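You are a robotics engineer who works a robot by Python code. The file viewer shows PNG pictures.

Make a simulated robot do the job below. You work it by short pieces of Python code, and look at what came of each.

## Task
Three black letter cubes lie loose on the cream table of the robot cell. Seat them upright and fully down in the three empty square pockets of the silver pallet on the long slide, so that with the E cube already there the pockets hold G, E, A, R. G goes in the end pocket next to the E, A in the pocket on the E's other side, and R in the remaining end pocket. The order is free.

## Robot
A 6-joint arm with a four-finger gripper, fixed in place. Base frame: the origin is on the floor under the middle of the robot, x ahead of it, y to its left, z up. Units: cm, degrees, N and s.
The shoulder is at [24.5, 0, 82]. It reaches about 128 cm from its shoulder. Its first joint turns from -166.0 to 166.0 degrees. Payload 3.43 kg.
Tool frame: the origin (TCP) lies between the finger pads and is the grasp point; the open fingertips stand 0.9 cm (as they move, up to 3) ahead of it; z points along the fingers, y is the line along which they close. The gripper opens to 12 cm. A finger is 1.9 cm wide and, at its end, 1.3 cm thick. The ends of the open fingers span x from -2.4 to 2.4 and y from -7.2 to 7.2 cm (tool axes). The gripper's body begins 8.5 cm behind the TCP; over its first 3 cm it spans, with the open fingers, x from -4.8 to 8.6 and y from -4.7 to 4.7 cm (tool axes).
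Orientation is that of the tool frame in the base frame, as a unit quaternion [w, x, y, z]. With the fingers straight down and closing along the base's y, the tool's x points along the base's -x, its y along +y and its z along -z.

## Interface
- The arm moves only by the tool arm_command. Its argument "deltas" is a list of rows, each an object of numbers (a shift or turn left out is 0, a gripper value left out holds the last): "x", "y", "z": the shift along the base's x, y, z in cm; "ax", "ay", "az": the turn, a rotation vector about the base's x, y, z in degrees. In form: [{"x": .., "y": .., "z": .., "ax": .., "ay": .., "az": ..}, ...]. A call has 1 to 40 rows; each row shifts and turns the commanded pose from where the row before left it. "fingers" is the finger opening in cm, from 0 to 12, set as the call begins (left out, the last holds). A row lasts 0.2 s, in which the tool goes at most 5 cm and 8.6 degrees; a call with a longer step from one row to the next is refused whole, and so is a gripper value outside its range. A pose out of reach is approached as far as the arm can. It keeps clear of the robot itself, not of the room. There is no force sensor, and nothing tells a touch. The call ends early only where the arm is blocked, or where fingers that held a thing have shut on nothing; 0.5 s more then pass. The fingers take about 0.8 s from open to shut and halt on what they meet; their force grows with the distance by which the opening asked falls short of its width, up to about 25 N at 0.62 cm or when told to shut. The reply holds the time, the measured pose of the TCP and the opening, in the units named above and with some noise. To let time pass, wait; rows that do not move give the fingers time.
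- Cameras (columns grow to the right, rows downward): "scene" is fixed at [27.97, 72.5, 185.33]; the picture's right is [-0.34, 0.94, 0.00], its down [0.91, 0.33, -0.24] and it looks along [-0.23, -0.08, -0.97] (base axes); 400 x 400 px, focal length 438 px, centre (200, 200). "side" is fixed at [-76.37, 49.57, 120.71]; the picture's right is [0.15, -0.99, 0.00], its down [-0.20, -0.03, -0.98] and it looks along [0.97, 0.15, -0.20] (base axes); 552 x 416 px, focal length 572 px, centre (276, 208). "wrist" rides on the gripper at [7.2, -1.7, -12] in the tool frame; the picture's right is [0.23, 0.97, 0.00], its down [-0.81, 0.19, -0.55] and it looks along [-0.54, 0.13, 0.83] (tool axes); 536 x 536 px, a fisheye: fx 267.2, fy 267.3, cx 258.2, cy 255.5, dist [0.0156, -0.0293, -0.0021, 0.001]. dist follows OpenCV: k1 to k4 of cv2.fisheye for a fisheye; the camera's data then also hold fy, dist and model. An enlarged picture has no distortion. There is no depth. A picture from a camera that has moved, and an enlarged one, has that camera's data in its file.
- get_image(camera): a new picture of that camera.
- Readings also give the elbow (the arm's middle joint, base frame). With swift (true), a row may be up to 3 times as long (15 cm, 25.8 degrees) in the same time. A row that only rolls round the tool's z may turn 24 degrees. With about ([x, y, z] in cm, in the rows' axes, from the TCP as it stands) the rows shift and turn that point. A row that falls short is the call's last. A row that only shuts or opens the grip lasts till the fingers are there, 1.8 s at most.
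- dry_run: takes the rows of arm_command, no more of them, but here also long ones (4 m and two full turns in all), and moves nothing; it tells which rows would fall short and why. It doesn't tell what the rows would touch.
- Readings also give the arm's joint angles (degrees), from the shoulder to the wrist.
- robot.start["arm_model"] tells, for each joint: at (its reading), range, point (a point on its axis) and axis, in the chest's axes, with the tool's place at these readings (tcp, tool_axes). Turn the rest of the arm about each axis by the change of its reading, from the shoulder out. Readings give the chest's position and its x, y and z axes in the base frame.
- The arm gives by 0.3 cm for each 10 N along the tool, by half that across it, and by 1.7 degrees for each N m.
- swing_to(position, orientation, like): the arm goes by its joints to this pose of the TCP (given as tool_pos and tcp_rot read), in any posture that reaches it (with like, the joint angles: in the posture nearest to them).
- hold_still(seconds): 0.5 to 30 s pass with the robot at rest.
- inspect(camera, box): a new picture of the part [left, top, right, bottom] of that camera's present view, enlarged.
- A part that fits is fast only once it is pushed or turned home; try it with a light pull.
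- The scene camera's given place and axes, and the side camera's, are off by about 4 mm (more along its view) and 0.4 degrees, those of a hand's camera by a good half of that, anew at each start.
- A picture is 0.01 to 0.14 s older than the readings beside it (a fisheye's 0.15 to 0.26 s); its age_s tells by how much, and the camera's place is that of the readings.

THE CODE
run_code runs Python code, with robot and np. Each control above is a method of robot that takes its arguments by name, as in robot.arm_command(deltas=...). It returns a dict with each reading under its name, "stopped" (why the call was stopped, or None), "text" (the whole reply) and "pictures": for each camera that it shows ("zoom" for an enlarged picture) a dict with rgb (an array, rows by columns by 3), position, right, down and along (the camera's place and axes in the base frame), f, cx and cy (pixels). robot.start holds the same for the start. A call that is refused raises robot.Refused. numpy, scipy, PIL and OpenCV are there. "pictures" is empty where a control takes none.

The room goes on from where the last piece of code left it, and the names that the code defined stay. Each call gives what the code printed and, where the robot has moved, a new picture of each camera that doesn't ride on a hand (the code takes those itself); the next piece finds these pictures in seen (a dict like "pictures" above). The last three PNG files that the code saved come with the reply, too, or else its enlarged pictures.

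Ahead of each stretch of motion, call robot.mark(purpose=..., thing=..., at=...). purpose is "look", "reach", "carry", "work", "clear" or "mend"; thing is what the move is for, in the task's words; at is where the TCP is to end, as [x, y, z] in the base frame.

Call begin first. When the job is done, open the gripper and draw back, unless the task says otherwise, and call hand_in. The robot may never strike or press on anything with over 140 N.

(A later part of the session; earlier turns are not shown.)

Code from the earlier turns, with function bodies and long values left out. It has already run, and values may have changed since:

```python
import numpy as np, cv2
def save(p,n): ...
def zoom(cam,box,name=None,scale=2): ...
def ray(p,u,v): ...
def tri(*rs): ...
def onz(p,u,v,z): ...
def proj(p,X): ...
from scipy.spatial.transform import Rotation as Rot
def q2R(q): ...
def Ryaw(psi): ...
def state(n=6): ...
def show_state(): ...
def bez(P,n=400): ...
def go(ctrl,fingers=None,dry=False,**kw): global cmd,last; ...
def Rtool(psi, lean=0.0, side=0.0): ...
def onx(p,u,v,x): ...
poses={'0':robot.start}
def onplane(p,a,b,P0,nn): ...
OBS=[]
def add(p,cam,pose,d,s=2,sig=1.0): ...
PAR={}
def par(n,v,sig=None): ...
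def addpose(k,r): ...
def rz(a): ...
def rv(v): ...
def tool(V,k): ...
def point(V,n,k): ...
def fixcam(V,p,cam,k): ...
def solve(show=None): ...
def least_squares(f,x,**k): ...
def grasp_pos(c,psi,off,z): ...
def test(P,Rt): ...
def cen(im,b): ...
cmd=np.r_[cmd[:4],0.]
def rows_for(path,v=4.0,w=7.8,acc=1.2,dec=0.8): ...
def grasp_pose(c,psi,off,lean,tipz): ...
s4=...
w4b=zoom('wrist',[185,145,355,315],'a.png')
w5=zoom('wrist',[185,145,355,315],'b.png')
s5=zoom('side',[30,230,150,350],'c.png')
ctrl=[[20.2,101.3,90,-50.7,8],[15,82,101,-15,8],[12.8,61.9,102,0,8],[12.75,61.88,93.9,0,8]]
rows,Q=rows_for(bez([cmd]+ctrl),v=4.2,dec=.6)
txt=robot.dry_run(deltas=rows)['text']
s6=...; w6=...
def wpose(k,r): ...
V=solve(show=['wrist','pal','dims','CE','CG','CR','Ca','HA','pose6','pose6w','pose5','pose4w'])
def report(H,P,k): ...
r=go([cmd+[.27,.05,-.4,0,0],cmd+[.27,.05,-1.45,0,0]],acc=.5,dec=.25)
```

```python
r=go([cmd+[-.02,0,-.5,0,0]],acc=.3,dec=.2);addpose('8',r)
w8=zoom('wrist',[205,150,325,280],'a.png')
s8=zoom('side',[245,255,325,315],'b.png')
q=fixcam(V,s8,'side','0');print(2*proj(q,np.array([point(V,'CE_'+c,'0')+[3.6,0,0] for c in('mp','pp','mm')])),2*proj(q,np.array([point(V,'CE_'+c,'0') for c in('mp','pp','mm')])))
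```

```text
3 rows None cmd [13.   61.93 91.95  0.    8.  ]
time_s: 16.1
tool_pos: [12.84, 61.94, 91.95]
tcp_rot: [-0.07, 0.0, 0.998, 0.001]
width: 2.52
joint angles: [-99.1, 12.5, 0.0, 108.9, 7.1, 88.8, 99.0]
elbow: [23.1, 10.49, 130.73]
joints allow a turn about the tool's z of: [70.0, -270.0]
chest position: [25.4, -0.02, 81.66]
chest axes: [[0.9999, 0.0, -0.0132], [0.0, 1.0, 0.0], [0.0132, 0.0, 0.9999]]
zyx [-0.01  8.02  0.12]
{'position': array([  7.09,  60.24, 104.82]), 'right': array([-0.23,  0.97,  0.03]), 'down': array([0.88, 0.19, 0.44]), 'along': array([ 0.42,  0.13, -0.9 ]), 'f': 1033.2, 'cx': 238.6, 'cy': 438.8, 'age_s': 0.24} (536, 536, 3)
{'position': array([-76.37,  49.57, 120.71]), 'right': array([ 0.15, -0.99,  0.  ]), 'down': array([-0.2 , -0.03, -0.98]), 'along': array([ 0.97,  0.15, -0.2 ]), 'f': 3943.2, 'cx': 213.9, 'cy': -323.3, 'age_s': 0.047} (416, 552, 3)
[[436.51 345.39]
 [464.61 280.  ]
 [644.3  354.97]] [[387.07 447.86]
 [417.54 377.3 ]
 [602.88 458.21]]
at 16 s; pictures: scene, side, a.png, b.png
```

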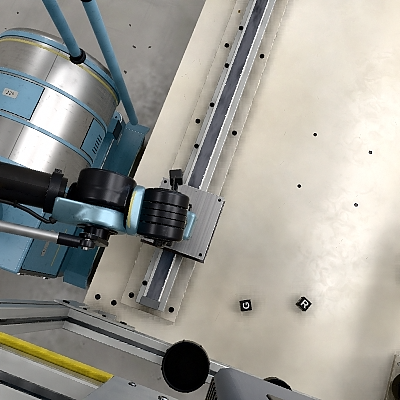

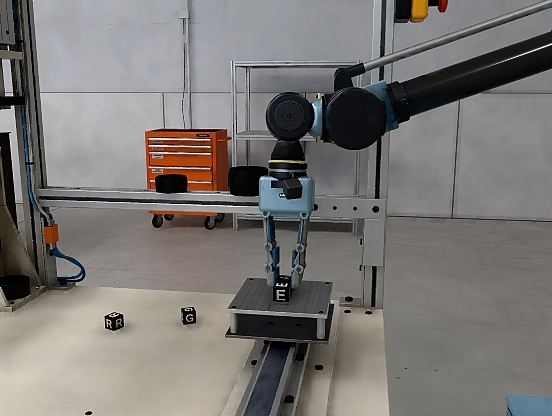

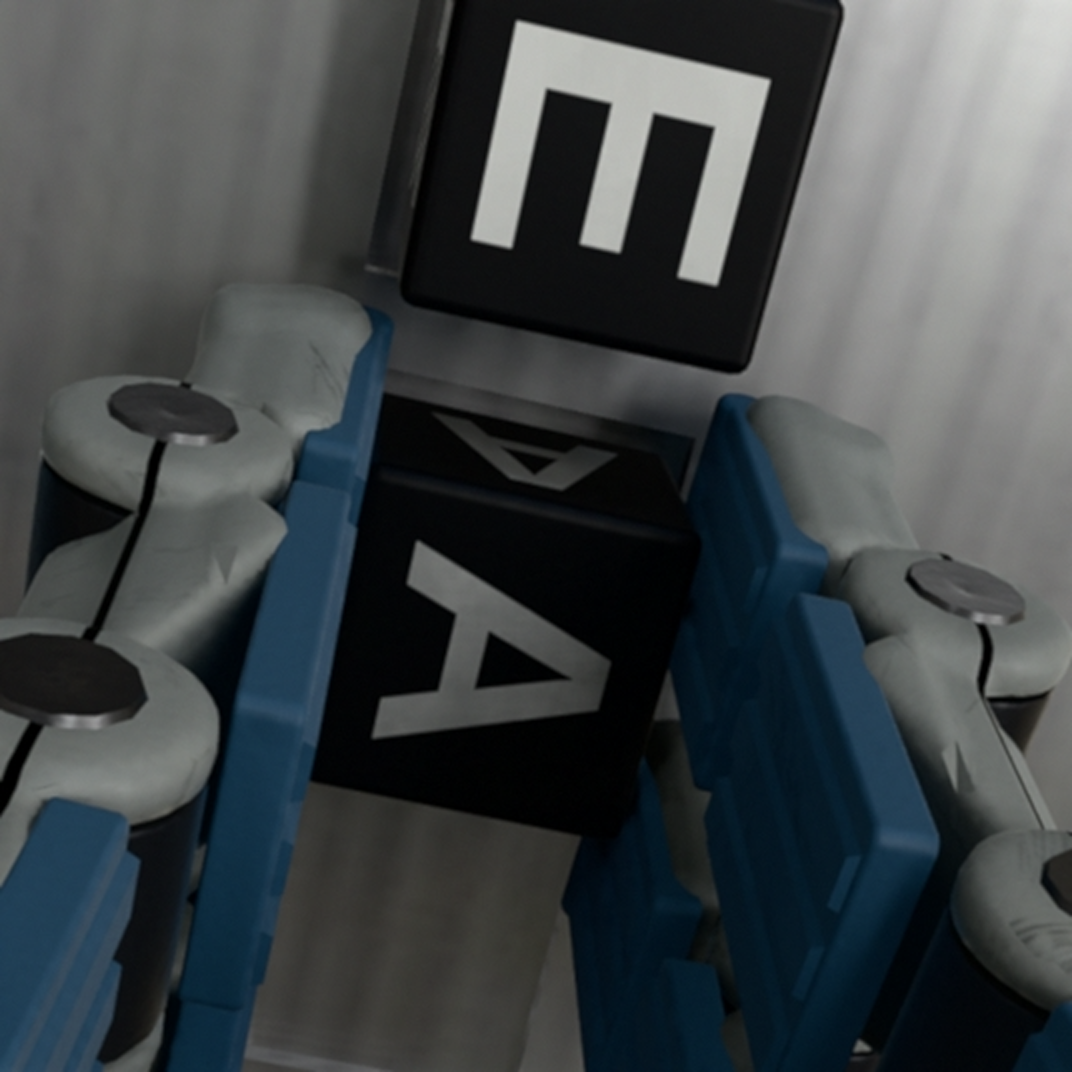

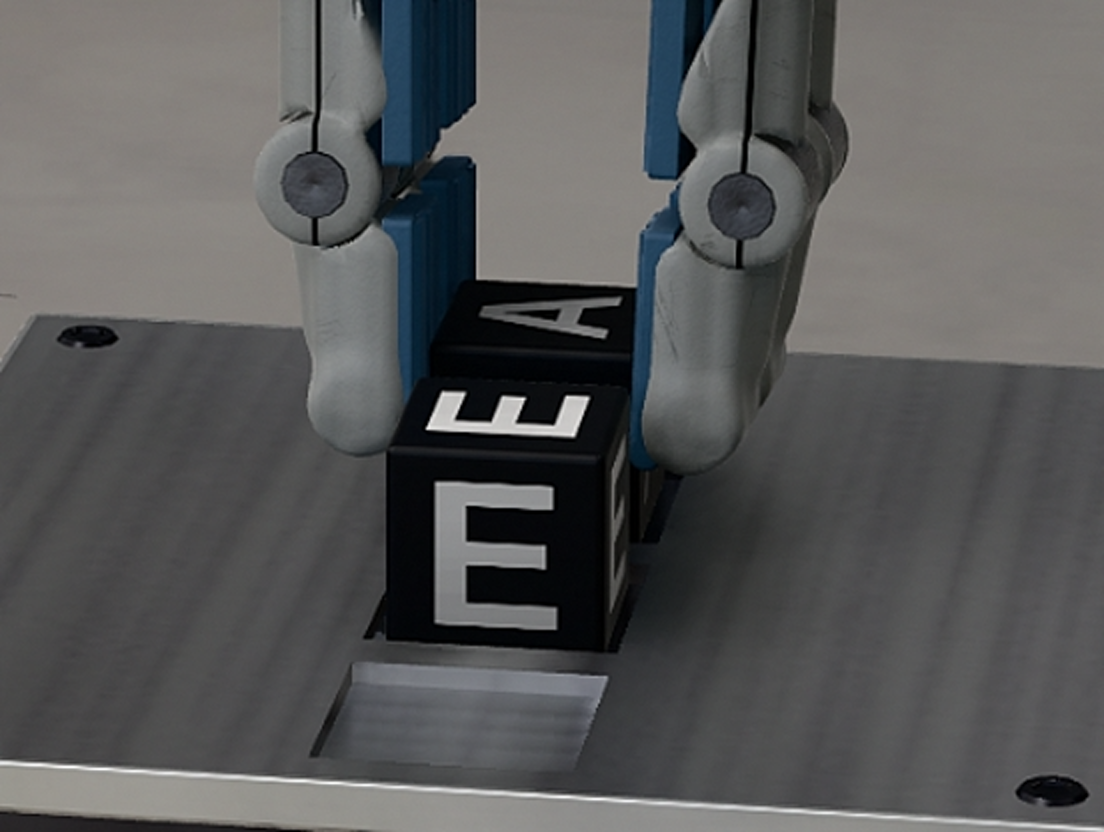

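```python
gR=grasp_pose('CR',66.3,0.3,0,77.8)+[.08,.05,.05,0,0];print(gR)
ctrl=[cmd+[.3,0,8,0,0],cmd+[.3,0,11,0,-4],[18.5,90,100,66.3,0],gR+[0,0,10,0,0],gR+[0,0,3.5,0,0]]
rows,Q=rows_for(bez([cmd]+ctrl),v=4.2,dec=.7);txt=robot.dry_run(deltas=rows)['text'];print(Q,txt)
if txt.startswith('every'):
    robot.mark(purpose='clear',thing='A cube',at=[12.9,61.9,92.0])
    r=robot.arm_command(deltas=[{}],fingers=5.5);print(r['text'])
    robot.mark(purpose='reach',thing='R cube',at=gR[:3].round(1).tolist())
    r=go(ctrl,v=4.2,dec=.7);addpose('9',r);wpose('9w',r)
    w9=zoom('wrist',[185,145,355,315],'a.png')
    s9=zoom('side',[70,220,210,340],'b.png')
    t9=zoom('scene',[150,183,220,253],'c.png')
```

```text
[18.83 95.3  80.85 66.3   0.  ]
[[13.   61.93 91.95  0.    8.  ]
 [13.03 61.93 92.7   0.    7.99]
 [13.11 62.03 94.61  0.23  7.8 ]
 [13.41 63.14 97.44  2.81  6.96]
 [14.05 66.35 99.17 10.09  5.57]
 [14.68 69.8  99.55 17.75  4.49]
 [15.32 73.33 99.35 25.44  3.57]
 [15.95 76.95 98.75 33.13  2.75]
 [16.59 80.68 97.76 40.84  2.01]
 [17.23 84.5  96.34 48.46  1.34]
 [17.82 88.17 94.47 55.41  0.78]
 [18.3  91.3  92.21 60.87  0.37]
 [18.61 93.45 89.87 64.22  0.14]
 [18.76 94.66 87.68 65.78  0.03]
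 [18.82 95.16 85.93 66.24  0.  ]
 [18.83 95.28 84.8  66.3   0.  ]
 [18.83 95.3  84.35 66.3   0.  ]] every row is in reach
time_s: 16.8
tool_pos: [12.86, 61.91, 91.91]
tcp_rot: [-0.071, 0.0, 0.997, 0.001]
width: 5.5
joint angles: [-99.0, 12.5, 0.0, 109.0, 7.2, 88.8, 99.0]
elbow: [22.8, 10.5, 130.37]
joints allow a turn about the tool's z of: [70.0, -270.0]
chest position: [25.4, -0.01, 81.66]
chest axes: [[0.9999, 0.0, -0.0132], [0.0, 1.0, -0.0001], [0.0132, 0.0001, 0.9999]]
16 rows None cmd [18.83 95.3  84.35 66.3   0.  ]
time_s: 20.5
tool_pos: [18.79, 95.09, 84.34]
tcp_rot: [-0.002, -0.546, 0.838, 0.003]
width: 5.5
joint angles: [-94.1, 55.8, 0.0, 91.4, -0.4, 90.0, 28.0]
elbow: [21.77, 41.13, 110.11]
joints allow a turn about the tool's z of: [140.0, -200.0]
chest position: [25.4, -0.01, 81.66]
chest axes: [[0.9999, 0.0, -0.0132], [0.0, 1.0, -0.0002], [0.0132, 0.0002, 0.9999]]
zyx [66.17  0.38  0.16]
{'position': array([17.55, 87.85, 96.37]), 'right': array([-0.98,  0.18,  0.01]), 'down': array([0.16, 0.82, 0.55]), 'along': array([ 0.1 ,  0.54, -0.83]), 'f': 765.2, 'cx': 227.7, 'cy': 353.3, 'age_s': 0.245} (536, 536, 3)
{'position': array([-76.37,  49.57, 120.71]), 'right': array([ 0.15, -0.99,  0.  ]), 'down': array([-0.2 , -0.03, -0.98]), 'along': array([ 0.97,  0.15, -0.2 ]), 'f': 1981.1, 'cx': 747.5, 'cy': -41.6, 'age_s': 0.019} (416, 552, 3)
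{'position': array([ 27.97,  72.5 , 185.33]), 'right': array([-0.34,  0.94,  0.  ]), 'down': array([ 0.91,  0.33, -0.24]), 'along': array([-0.23, -0.08, -0.97]), 'f': 2501.2, 'cx': 285.7, 'cy': 97.1, 'age_s': 0.024} (400, 400, 3)
at 20 s; pictures: scene, side, a.png, b.png, c.png
```

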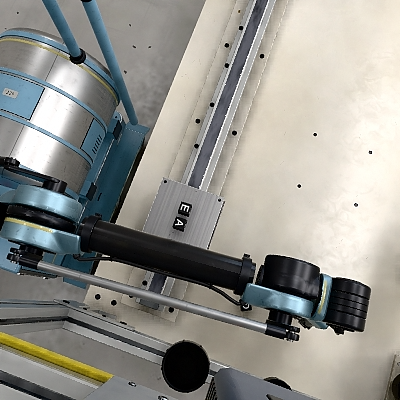

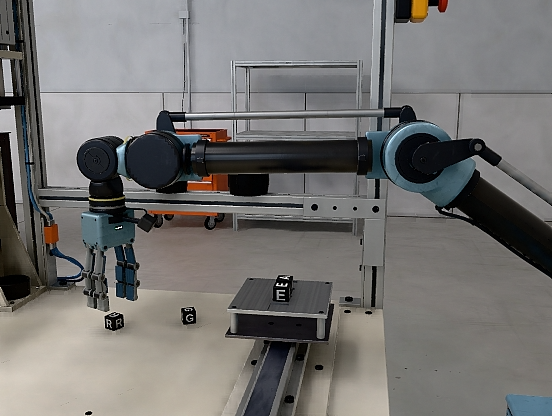

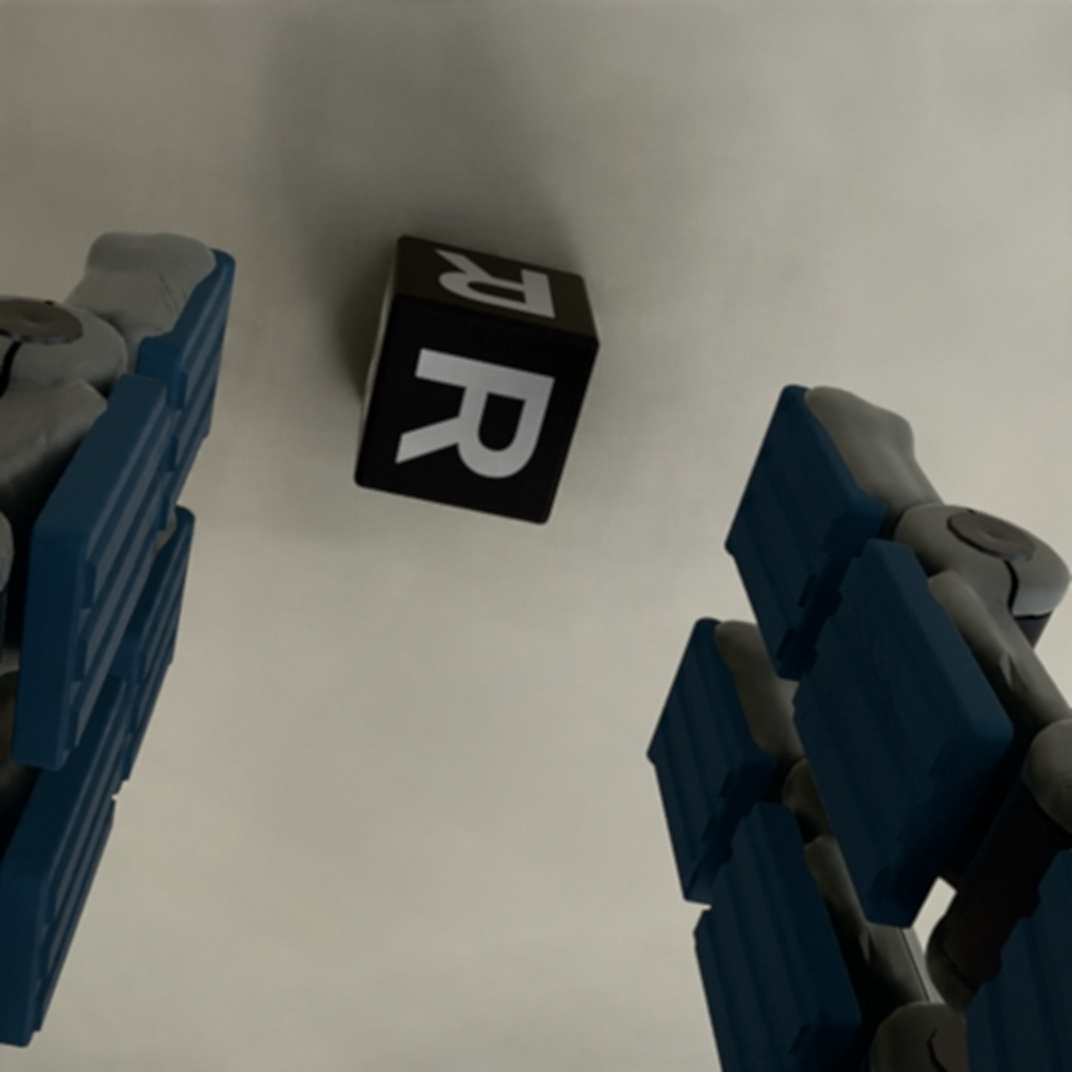

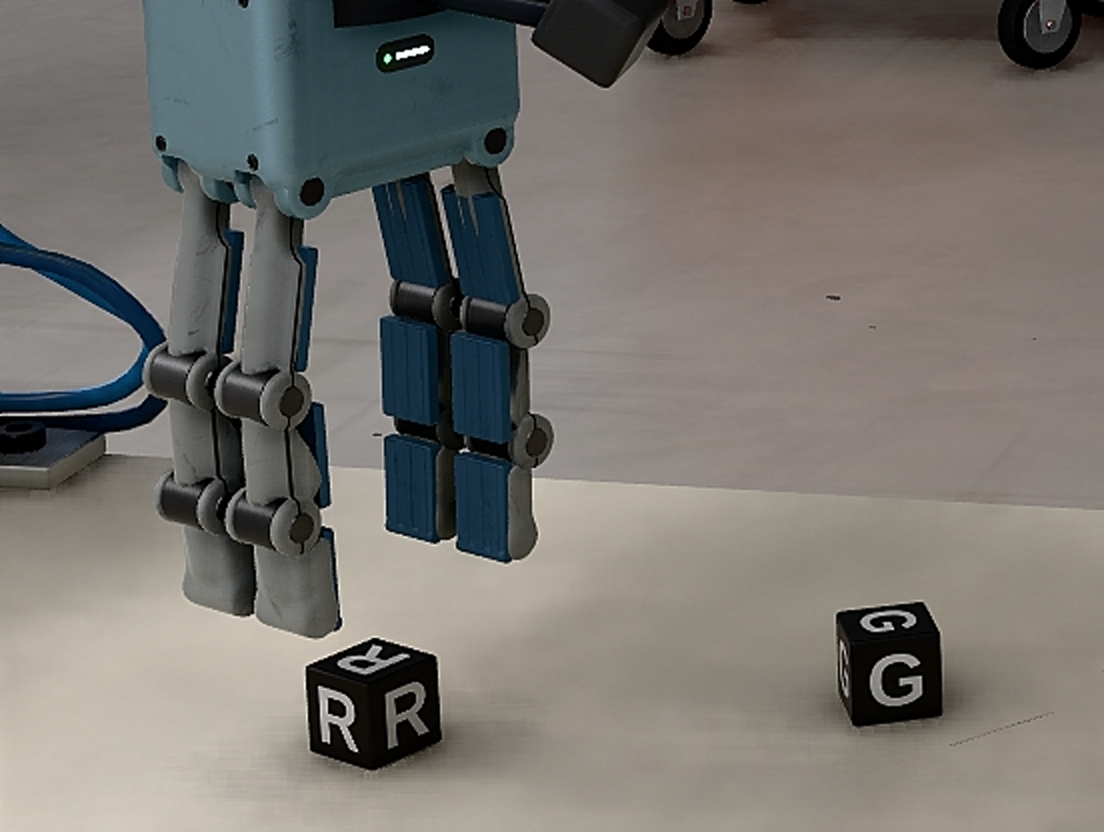

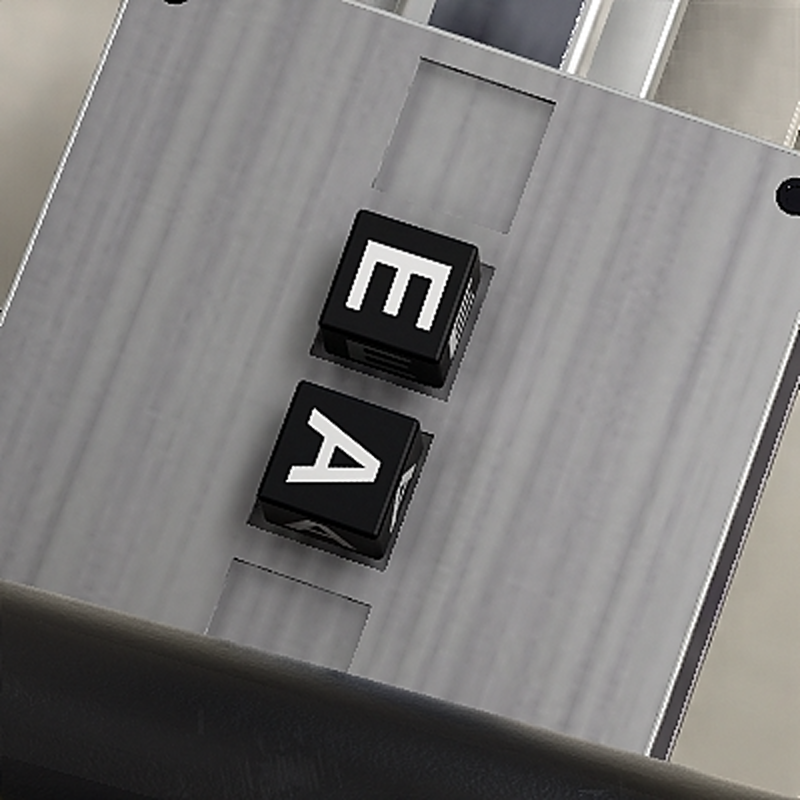

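```python
add(w9,'wrist','9w',{'CR_mm':(396,293),'CR_mp':(601,339),'CR_pp':(547,525),'CR_pm':(354,485),'CR_mmb':(399,235),'CR_mpb':(583,276)})
add(s9,'side','9',{'B_mp':(161,143),'B_pp':(252,162),'V_pp':(312,190),'V_pm':(496,141)})
V=solve(show=['wrist','pal','CG','CR','pose9','pose9w'])
g=grasp_pose('CR',V['CR'][3],0.3,0,V['CR'][2]-1.5);d=g[:3]-tool(V,'9')[0];print(g,d)
if np.abs(d[:2]).max()<.4:
    robot.mark(purpose='reach',thing='R cube',at=g[:3].round(1).tolist())
    r=go([cmd+np.r_[d*[.7,.7,1],0,0]],acc=.8,dec=.5)
    r=robot.arm_command(deltas=[{}],fingers=1.6);print(r['text']);addpose('10',r)
    w10=zoom('wrist',[185,145,355,315],'a.png')
    s10=zoom('side',[70,230,210,350],'b.png')
```

```text
wrist [ 0.1   0.13 -0.09  0.26 -0.14 -0.01] +- [0.02 0.05 0.07 0.08 0.07 0.08]
pal [10.31 61.8  88.31  0.03] +- [0.04 0.03 0.08 0.07]
CG [  23.5    82.07   79.29 -152.54] +- [0.04 0.03 0.09 0.46]
CR [18.61 94.96 79.29 66.31] +- [0.04 0.03 0.09 0.21]
pose9 [ 0.    0.03  0.05 -0.02  0.02 -0.01] +- [0.05 0.04 0.03 0.1  0.1  0.1 ]
pose9w [ 0.14 -0.05  0.01 -0.06  0.04 -0.01] +- [0.05 0.05 0.08 0.14 0.14 0.14]
rms 0.5511050288475279 []
[18.73 95.23 80.79 66.31  0.  ] [-0.06  0.12 -3.6 ]
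5 rows None cmd [18.79 95.38 80.75 66.3   0.  ]
time_s: 22.0
tool_pos: [18.68, 95.31, 80.85]
tcp_rot: [-0.002, -0.546, 0.838, 0.003]
width: 5.5
joint angles: [-94.2, 56.6, 0.0, 95.3, -0.4, 90.0, 28.1]
elbow: [21.48, 41.62, 109.63]
joints allow a turn about the tool's z of: [140.0, -200.0]
chest position: [25.4, -0.01, 81.66]
chest axes: [[0.9999, 0.0, -0.0132], [0.0, 1.0, -0.0001], [0.0132, 0.0001, 0.9999]]
zyx [66.17  0.38  0.16]
time_s: 22.7
tool_pos: [18.75, 95.37, 80.77]
tcp_rot: [-0.002, -0.546, 0.838, 0.003]
width: 2.54
joint angles: [-94.2, 56.6, 0.0, 95.4, -0.3, 90.0, 28.1]
elbow: [21.48, 41.62, 109.63]
joints allow a turn about the tool's z of: [140.0, -200.0]
chest position: [25.4, -0.01, 81.66]
chest axes: [[0.9999, 0.0, -0.0132], [0.0, 1.0, -0.0001], [0.0132, 0.0001, 0.9999]]
{'position': array([17.25, 88.06, 92.69]), 'right': array([-0.98,  0.18,  0.01]), 'down': array([0.16, 0.82, 0.55]), 'along': array([ 0.09,  0.54, -0.83]), 'f': 765.2, 'cx': 227.7, 'cy': 353.3, 'age_s': 0.231} (536, 536, 3)
{'position': array([-76.37,  49.57, 120.71]), 'right': array([ 0.15, -0.99,  0.  ]), 'down': array([-0.2 , -0.03, -0.98]), 'along': array([ 0.97,  0.15, -0.2 ]), 'f': 1981.1, 'cx': 747.5, 'cy': -76.3, 'age_s': 0.038} (416, 552, 3)
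at 23 s; pictures: scene, side, a.png, b.png
```

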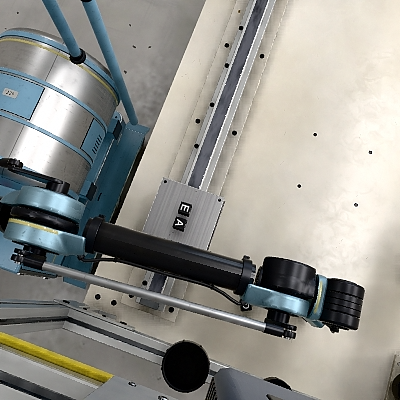

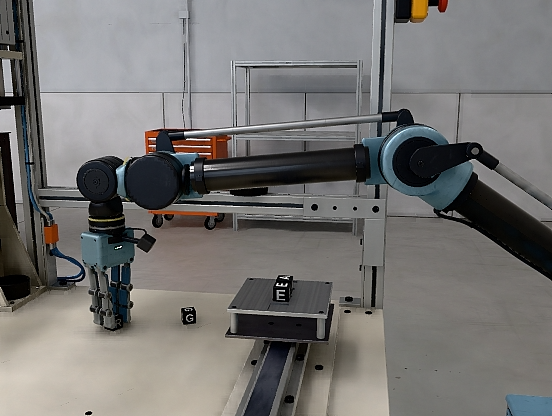

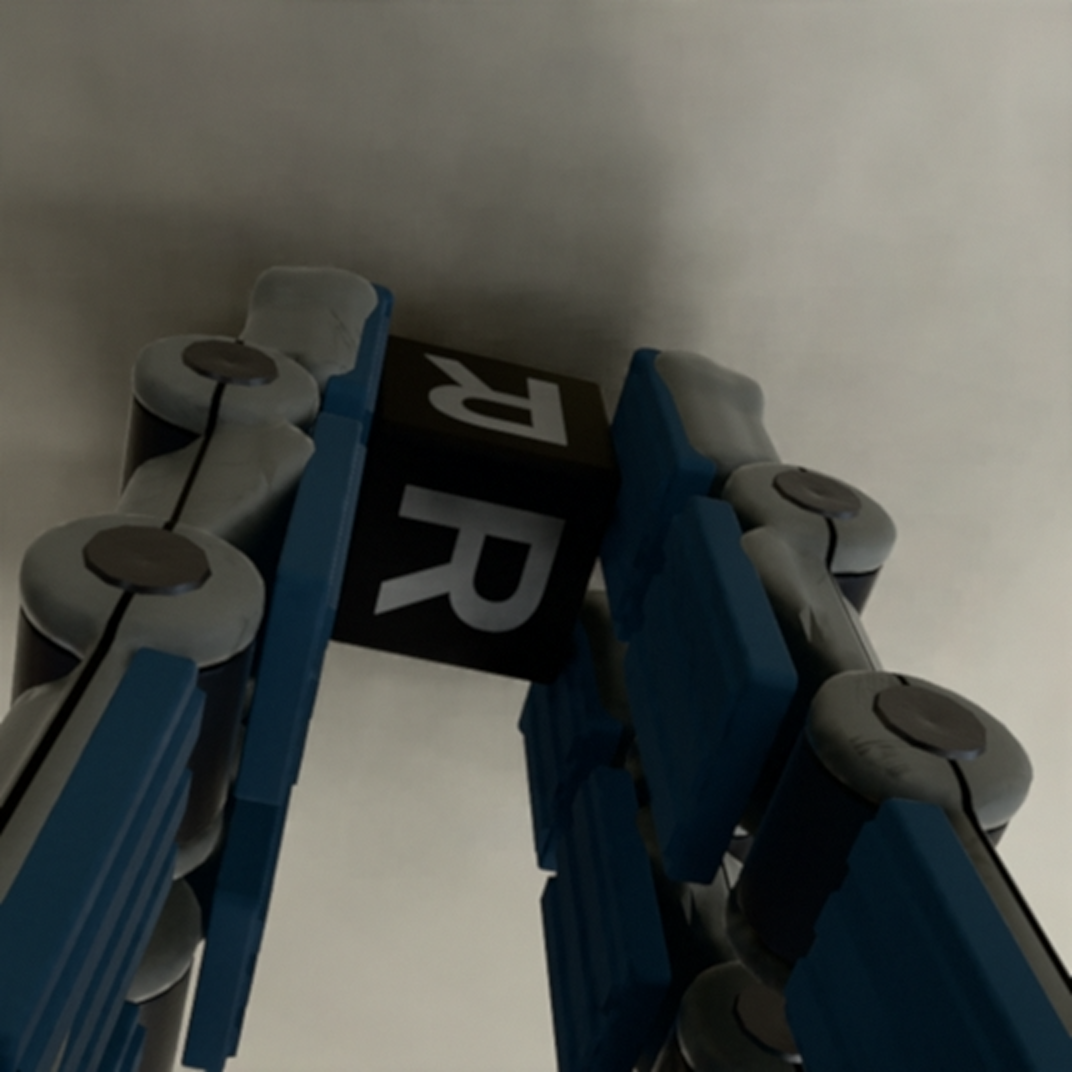

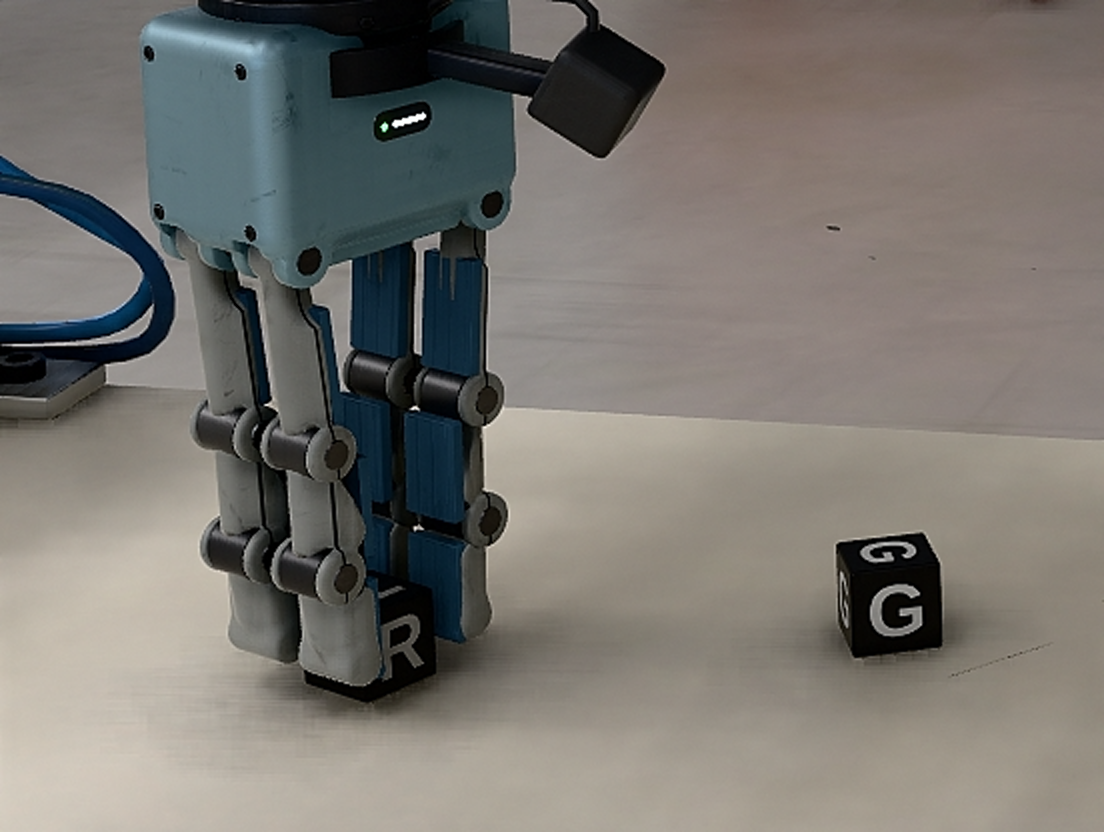

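```python
ctrl=[cmd+[0,-.5,9,0,0],[17.2,80,101,25,0],[16.3,61.9,102,0,0],[16.24,61.87,93.7,0,0]]
rows,Q=rows_for(bez([cmd]+ctrl),v=4.2,dec=.6);txt=robot.dry_run(deltas=rows)['text'];print(Q,txt)
if txt.startswith('every'):
    robot.mark(purpose='carry',thing='R cube',at=[16.1,61.8,92.0])
    r=go(ctrl,v=4.2,dec=.6);addpose('11',r);wpose('11w',r)
    w11=zoom('wrist',[165,105,375,315],'a.png')
    s11=zoom('side',[235,235,335,310],'b.png')
```

```text
[[18.79 95.38 80.75 66.3   0.  ]
 [18.78 95.31 81.45 66.21  0.  ]
 [18.75 94.87 83.21 65.26  0.  ]
 [18.63 93.59 85.83 62.19  0.  ]
 [18.41 91.18 88.9  56.46  0.  ]
 [18.15 88.18 91.61 49.56  0.  ]
 [17.87 84.85 93.9  42.21  0.  ]
 [17.58 81.28 95.77 34.68  0.  ]
 [17.3  77.54 97.24 27.15  0.  ]
 [17.02 73.62 98.24 19.68  0.  ]
 [16.76 69.93 98.64 13.01  0.  ]
 [16.56 66.79 98.41  7.64  0.  ]
 [16.4  64.33 97.58  3.67  0.  ]
 [16.31 62.75 96.3   1.26  0.  ]
 [16.26 62.06 94.99  0.26  0.  ]
 [16.24 61.89 94.08  0.02  0.  ]
 [16.24 61.87 93.7   0.    0.  ]] every row is in reach
16 rows None cmd [16.24 61.87 93.7   0.    0.  ]
time_s: 26.3
tool_pos: [16.33, 61.74, 93.79]
tcp_rot: [0.001, 0.0, 1.0, 0.0]
width: 2.54
joint angles: [-99.1, 11.7, 0.0, 106.3, -0.8, 90.0, 99.0]
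elbow: [22.87, 10.06, 130.95]
joints allow a turn about the tool's z of: [70.0, -270.0]
chest position: [25.4, -0.01, 81.66]
chest axes: [[0.9999, 0.0, -0.0132], [0.0, 1.0, -0.0001], [0.0132, 0.0001, 0.9999]]
zyx [ 0.   -0.11 -0.  ]
{'position': array([  8.83,  60.07, 105.74]), 'right': array([-0.23,  0.97,  0.  ]), 'down': array([0.81, 0.19, 0.55]), 'along': array([ 0.54,  0.13, -0.83]), 'f': 570.4, 'cx': 233.7, 'cy': 393.5, 'age_s': 0.252} (536, 536, 3)
{'position': array([-76.37,  49.57, 120.71]), 'right': array([ 0.15, -0.99,  0.  ]), 'down': array([-0.2 , -0.03, -0.98]), 'along': array([ 0.97,  0.15, -0.2 ]), 'f': 3154.5, 'cx': 226.3, 'cy': -148.0, 'age_s': 0.026} (416, 552, 3)
at 26 s; pictures: scene, side, a.png, b.png
```

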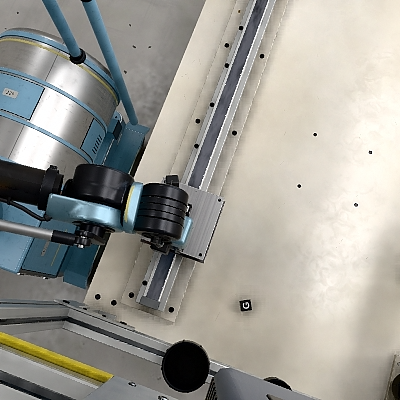

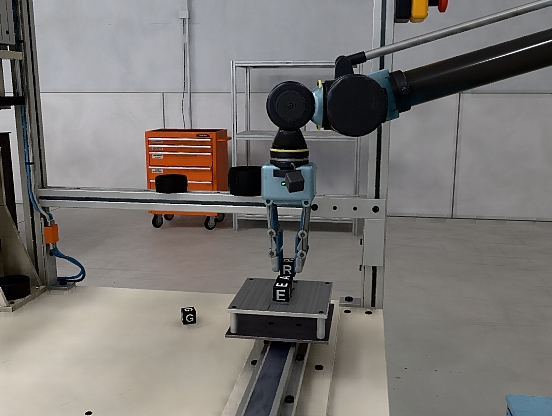

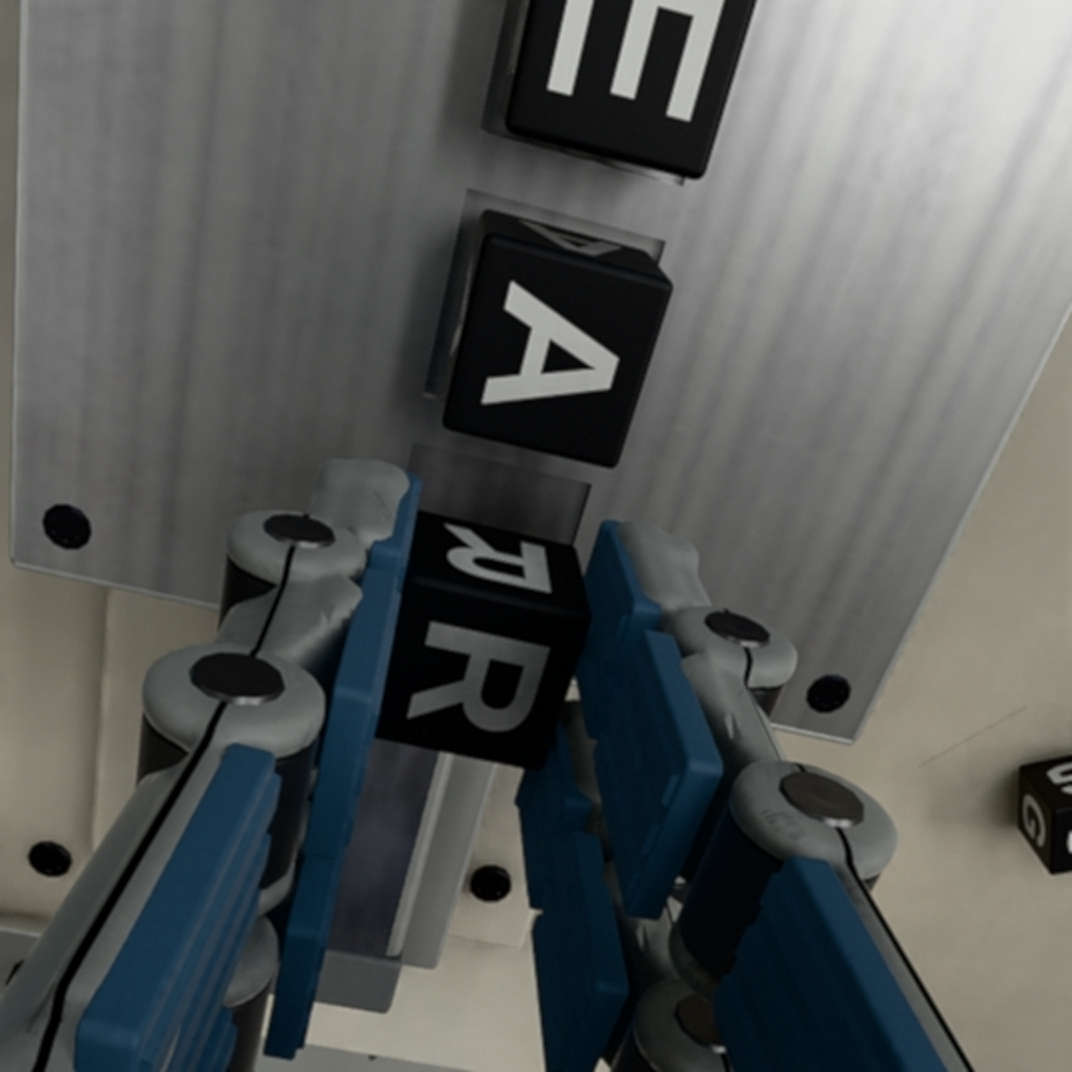

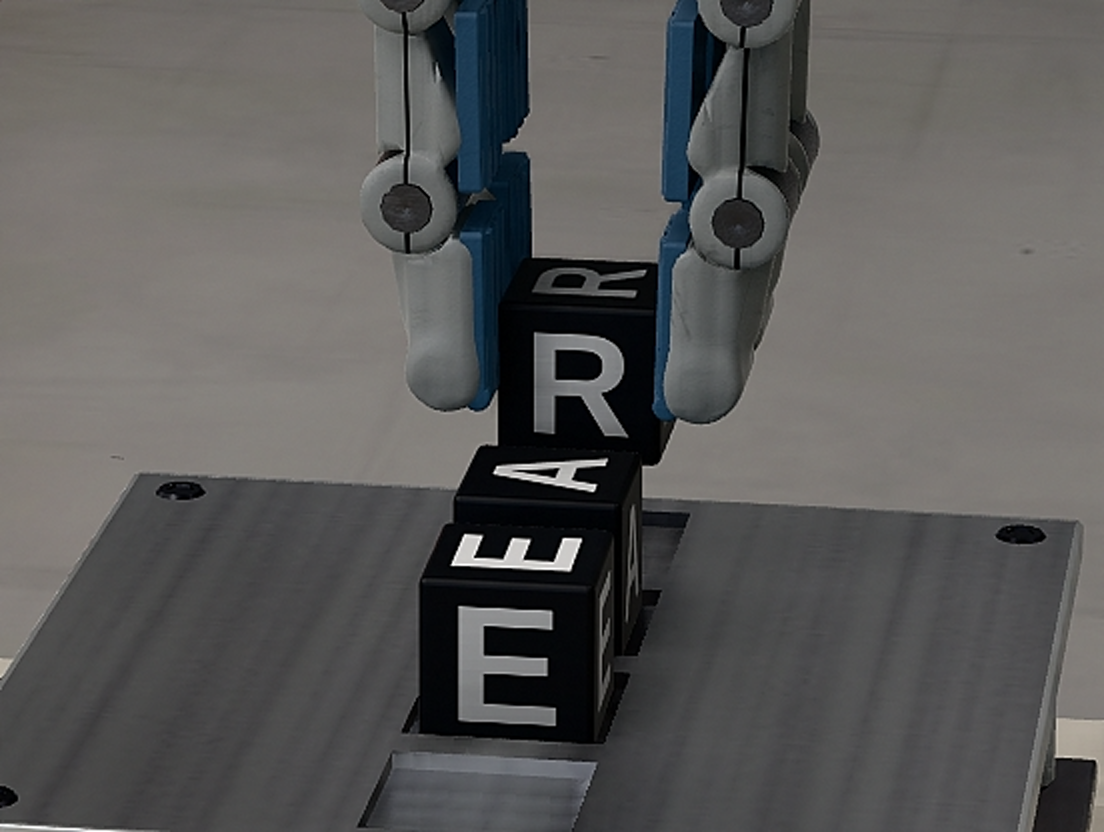

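```python
par('HR',[-.35,0,-1.48,0,0,0],[1,.05,.2,1,.5,.7]);par('Cb',[12.1,61.8,90.54,0])
add(w10,'wrist','10',{'HR_mp':(619,473),'HR_pp':(553,685),'HR_mpb':(599,383)})
add(s10,'side','10',{'T_mp':(149,53),'T_pp':(240,72),'B_mp':(159,212),'B_pp':(250,233),'V_pp':(309,261),'V_pm':(492,205),'HR_mpb':(368,702),'HR_ppb':(305,683),'HR_mmb':(437,673)})
add(w11,'wrist','11w',{'HR_mp':(589,611),'HR_pp':(540,771),'HR_mpb':(574,544),'S_pm':(67,526),'S_pp':(829,692),'PE_pm':(481,129),'PE_pp':(683,185),'PA_mm':(467,188),'PA_mp':(665,241),'PA_pm':(423,396),'PR_mm':(413,443),'PR_mp':(590,485),'CE_pm':(504,130),'CE_pp':(703,181),'Cb_mm':(485,233),'Cb_mp':(674,282),'Cb_pp':(614,469),'Cb_pm':(441,428)})
add(s11,'side','11',{'HR_mp':(498,305),'HR_pp':(522,257),'HR_mmb':(659,466),'Cb_mp':(454,497),'Cb_pp':(480,444),'Cb_pm':(641,453),'Cb_mm':(621,506)})
add(t9,'scene','9',{'Cb_mm':(300,379),'Cb_mp':(420,419),'Cb_pp':(377,537),'Cb_pm':(256,496)})
V=solve(show=['wrist','pal','CE','Cb','CG','HR','pose10','pose11','pose11w'])
report('HR','PR','11');report('HR','PR','11w')
```

```text
wrist [ 0.07  0.09 -0.09  0.26 -0.17 -0.08] +- [0.02 0.05 0.07 0.08 0.07 0.07]
pal [10.27 61.82 88.32  0.06] +- [0.04 0.03 0.08 0.07]
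CE [ 8.47 61.82 90.53  1.01] +- [0.04 0.03 0.08 0.27]
CG [  23.44   82.08   79.3  -152.53] +- [0.04 0.03 0.08 0.46]
pose10 [-0.01  0.   -0.02 -0.08 -0.03 -0.01] +- [0.05 0.04 0.03 0.09 0.09 0.1 ]
pose11 [-0.   -0.14 -0.07 -0.03 -0.01  0.01] +- [0.05 0.03 0.03 0.1  0.1  0.1 ]
pose11w [ 0.07 -0.14  0.14  0.03 -0.08  0.04] +- [0.04 0.03 0.05 0.13 0.14 0.11]
HR [-0.5   0.21 -1.39  0.14  0.05 -0.54] +- [0.03 0.02 0.08 0.41 0.32 0.38]
Cb [12.06 61.88 90.53  0.12] +- [0.04 0.03 0.08 0.32]
rms 0.7038383828746169 [('wrist', '10', 'HR_mp', [-2.2, -3.2]), ('wrist', '10', 'HR_pp', [-2.4, -2.8]), ('wrist', '10', 'HR_mpb', [-2.0, -4.0]), ('wrist', '11w', 'HR_mp', [1.8, 4.9]), ('wrist', '11w', 'HR_pp', [1.2, 2.8]), ('wrist', '11w', 'HR_mpb', [1.6, 3.7])]
11 cube bottom [[14.64 60.59 89.88]
 [14.63 63.03 89.88]
 [17.08 63.04 89.91]
 [17.08 60.59 89.91]] centre [15.86 61.81 89.9 ] pocket [15.67 61.83 88.32] need [-0.19  0.02 -1.57] tcp [16.33 61.6  93.72] tcp goal [16.14 61.62 92.15]
11w cube bottom [[14.71 60.58 90.08]
 [14.71 63.03 90.09]
 [17.15 63.03 90.12]
 [17.16 60.59 90.11]] centre [15.93 61.81 90.1 ] pocket [15.67 61.83 88.32] need [-0.26  0.02 -1.78] tcp [16.4  61.6  93.93] tcp goal [16.13 61.62 92.15]
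at 26 s; pictures: none, as the robot has not moved
```

```python
Ms=[];Os=[];seenp=set()
for p,cam,k,*_ in OBS:
    if cam=='wrist' and id(p) not in seenp:
        seenp.add(id(p));Rm=q2R(poses[k]['tcp_rot']).as_matrix()
        Ms.append(Rm.T@np.stack([p['right'],p['down'],p['along']],1));Os.append(Rm.T@(p['position']-np.array(poses[k]['tool_pos'])))
print(np.array(Os));MM=Rot.from_matrix(np.array(Ms)).mean().as_matrix();OO=np.array([7.2,-1.7,-12])
def fixcam(V,p,cam,k):
    if cam=='wrist':
        t,Rm=tool(V,k);M=Rm@MM;o=t+Rm@OO
    else:
        M=np.stack([p['right'],p['down'],p['along']],1);o=np.array(p['position'],float)
    e=V[cam];o=o+M@e[:3];M=M@rv(e[3:])
    q=dict(p);q.update(position=o,right=M[:,0],down=M[:,1],along=M[:,2]);return q
for k in PAR:
    if k.startswith('pose'):PAR[k][2][:3]=.14 if k.endswith('w') else .08
V=solve(show=['wrist','pal','CE','Cb','CG','HR','HA','pose10','pose11','pose11w'])
report('HR','PR','11');report('HR','PR','11w')
```

```text
[[  7.37  -1.84 -12.07]
 [  7.37  -1.84 -12.07]
 [  7.21  -1.83 -11.83]
 [  7.21  -1.83 -11.83]
 [  7.21  -1.83 -11.83]
 [  7.26  -2.01 -11.96]
 [  7.22  -1.99 -11.95]
 [  7.3   -1.82 -12.05]
 [  7.34  -1.86 -11.94]
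 [  7.38  -1.79 -11.97]
 [  7.12  -1.7  -12.04]
 [  7.29  -1.49 -11.93]
 [  7.48  -1.67 -11.96]]
wrist [-0.04  0.   -0.03  0.18 -0.07 -0.05] +- [0.02 0.05 0.07 0.08 0.07 0.08]
pal [10.41 61.79 88.28  0.02] +- [0.05 0.04 0.08 0.08]
CE [ 8.6  61.79 90.49  0.97] +- [0.05 0.04 0.08 0.27]
CG [  23.63   82.11   79.24 -152.5 ] +- [0.05 0.04 0.08 0.47]
HA [-0.39  0.01 -1.57 -0.14 -0.51 -7.69] +- [0.03 0.02 0.08 0.31 0.32 0.4 ]
pose10 [-0.02 -0.   -0.06 -0.03 -0.   -0.01] +- [0.07 0.05 0.04 0.09 0.1  0.1 ]
pose11 [-0.02  0.04 -0.04 -0.   -0.   -0.  ] +- [0.08 0.04 0.05 0.1  0.1  0.1 ]
pose11w [-0.09 -0.03  0.18  0.04 -0.08  0.09] +- [0.05 0.04 0.05 0.13 0.14 0.11]
HR [-0.3  -0.01 -1.46  0.22 -0.01 -0.64] +- [0.03 0.02 0.08 0.41 0.33 0.39]
Cb [12.19 61.85 90.5   0.06] +- [0.05 0.04 0.08 0.32]
rms 0.485859366314288 []
11 cube bottom [[14.83 60.54 89.83]
 [14.82 62.98 89.83]
 [17.27 62.99 89.86]
 [17.28 60.55 89.86]] centre [16.05 61.77 89.85] pocket [15.81 61.79 88.28] need [-0.24  0.03 -1.57] tcp [16.31 61.78 93.75] tcp goal [16.07 61.81 92.18]
11w cube bottom [[14.77 60.48 90.05]
 [14.75 62.92 90.05]
 [17.2  62.93 90.09]
 [17.21 60.49 90.09]] centre [15.98 61.7  90.07] pocket [15.81 61.79 88.28] need [-0.17  0.09 -1.79] tcp [16.24 61.71 93.97] tcp goal [16.07 61.8  92.18]
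at 26 s; pictures: none, as the robot has not moved
```

```python
r=go([cmd+[-.16,.02,-.4,0,0],cmd+[-.16,.02,-1.35,0,0]],acc=.5,dec=.25);addpose('12',r);wpose('12w',r)
w12=zoom('wrist',[205,140,335,270],'a.png')
s12=zoom('side',[245,250,325,310],'b.png')
```

```text
4 rows None cmd [16.08 61.89 92.35  0.    0.  ]
time_s: 27.3
tool_pos: [16.0, 61.79, 92.29]
tcp_rot: [0.001, 0.0, 1.0, 0.0]
width: 2.54
joint angles: [-99.2, 12.3, 0.0, 108.2, -0.9, 90.0, 99.1]
elbow: [22.61, 10.4, 130.68]
joints allow a turn about the tool's z of: [70.0, -270.0]
chest position: [25.4, -0.01, 81.66]
chest axes: [[0.9999, 0.0, -0.0132], [0.0, 1.0, -0.0001], [0.0132, 0.0001, 0.9999]]
zyx [ 0.   -0.11 -0.  ]
{'position': array([  8.56,  60.  , 104.38]), 'right': array([-0.23,  0.97,  0.  ]), 'down': array([0.81, 0.19, 0.55]), 'along': array([ 0.54,  0.13, -0.83]), 'f': 1010.0, 'cx': 216.9, 'cy': 479.2, 'age_s': 0.237} (536, 536, 3)
{'position': array([-76.37,  49.57, 120.71]), 'right': array([ 0.15, -0.99,  0.  ]), 'down': array([-0.2 , -0.03, -0.98]), 'along': array([ 0.97,  0.15, -0.2 ]), 'f': 3943.2, 'cx': 213.9, 'cy': -288.8, 'age_s': 0.044} (416, 552, 3)
at 27 s; pictures: scene, side, a.png, b.png
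```

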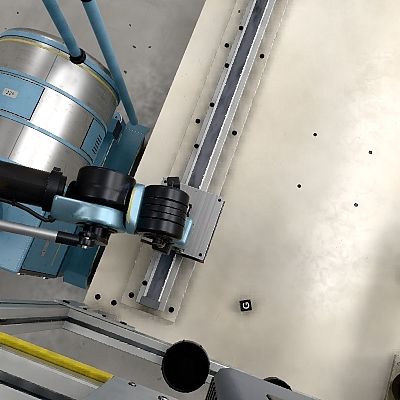

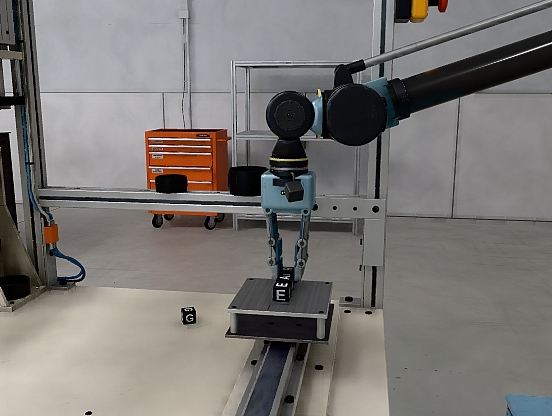

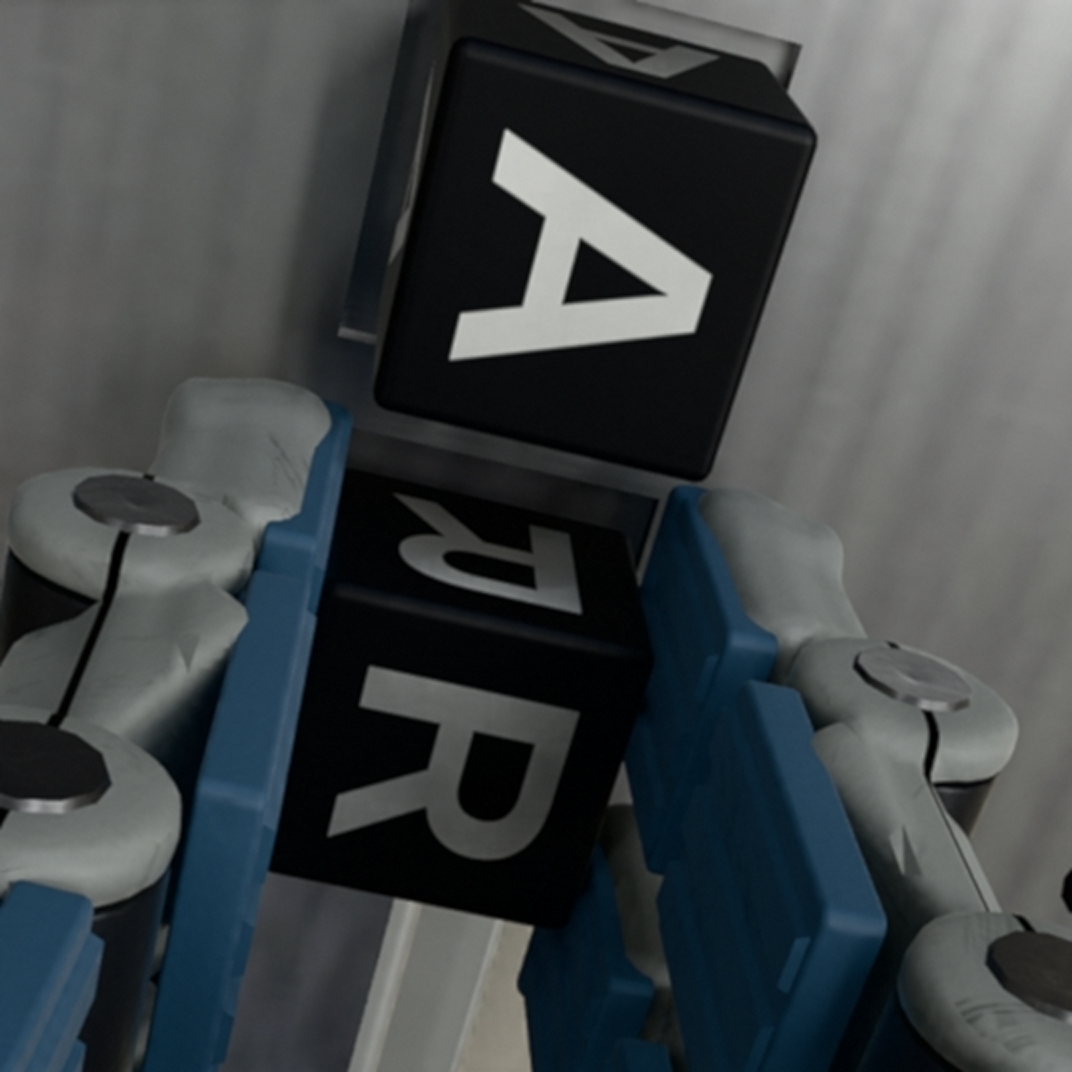

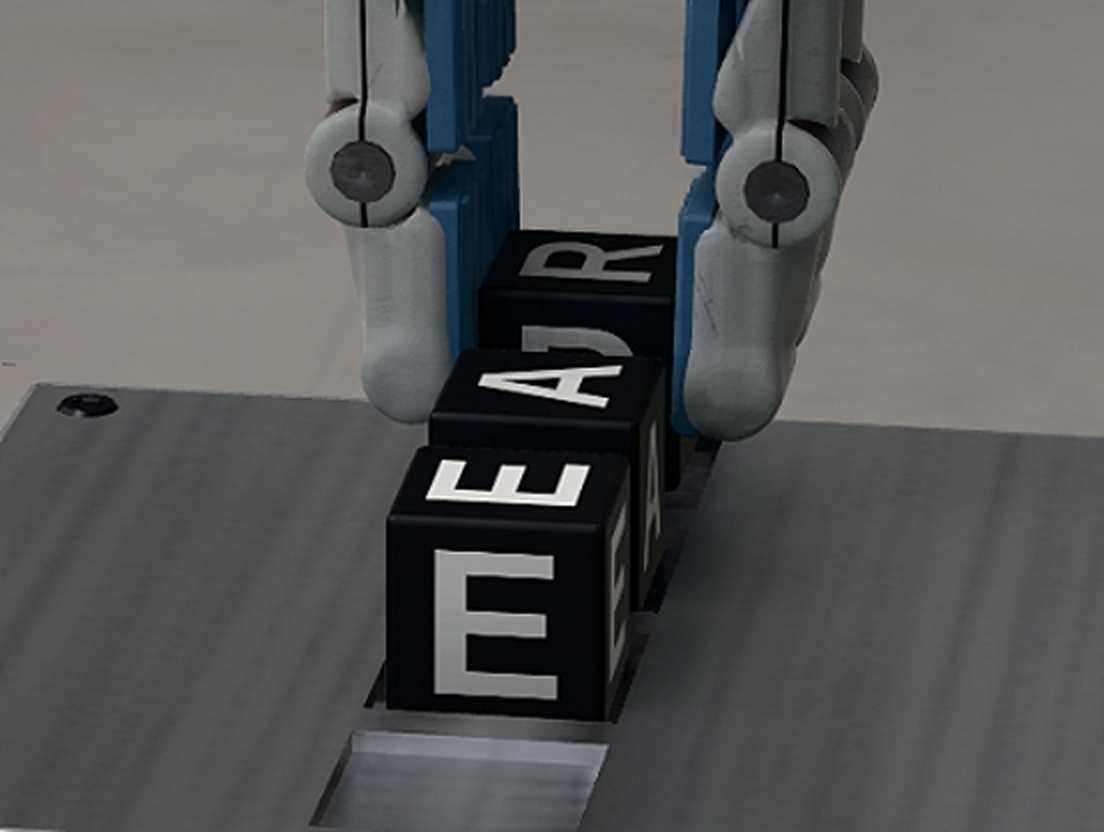

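```python
r=go([cmd+[-.02,0,-.42,0,0]],acc=.3,dec=.25)
w13=zoom('wrist',[205,140,335,270],'a.png')
s13=zoom('side',[245,250,325,310],'b.png')
q=fixcam(V,s13,'side','0');print(2*proj(q,np.array([point(V,'CE_'+c,'0')+[7.2,0,0] for c in('mp','pp','mm')])))
tG2=zoom('scene',[226,285,266,325],'c.png')
```

```text
3 rows None cmd [16.06 61.89 91.93  0.    0.  ]
time_s: 28.2
tool_pos: [16.01, 61.88, 92.01]
tcp_rot: [0.001, 0.0, 1.0, 0.001]
width: 2.54
joint angles: [-99.2, 12.5, 0.0, 108.6, -0.8, 90.0, 99.1]
elbow: [22.52, 10.51, 130.65]
joints allow a turn about the tool's z of: [70.0, -270.0]
chest position: [25.4, -0.01, 81.66]
chest axes: [[0.9999, 0.0, -0.0132], [0.0, 1.0, -0.0001], [0.0132, 0.0001, 0.9999]]
zyx [ 0.   -0.11  0.11]
{'position': array([  8.72,  60.13, 103.9 ]), 'right': array([-0.23,  0.97,  0.  ]), 'down': array([0.81, 0.19, 0.55]), 'along': array([ 0.54,  0.13, -0.83]), 'f': 1010.0, 'cx': 216.9, 'cy': 479.2, 'age_s': 0.238} (536, 536, 3)
{'position': array([-76.37,  49.57, 120.71]), 'right': array([ 0.15, -0.99,  0.  ]), 'down': array([-0.2 , -0.03, -0.98]), 'along': array([ 0.97,  0.15, -0.2 ]), 'f': 3943.2, 'cx': 213.9, 'cy': -288.8, 'age_s': 0.045} (416, 552, 3)
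[[482.52 319.65]
 [508.33 258.96]
 [682.5  328.45]]
{'position': array([ 27.97,  72.5 , 185.33]), 'right': array([-0.34,  0.94,  0.  ]), 'down': array([ 0.91,  0.33, -0.24]), 'along': array([-0.23, -0.08, -0.97]), 'f': 4377.1, 'cx': -260.0, 'cy': -850.0, 'age_s': 0.05} (400, 400, 3)
at 28 s; pictures: scene, side, a.png, b.png, c.png
```

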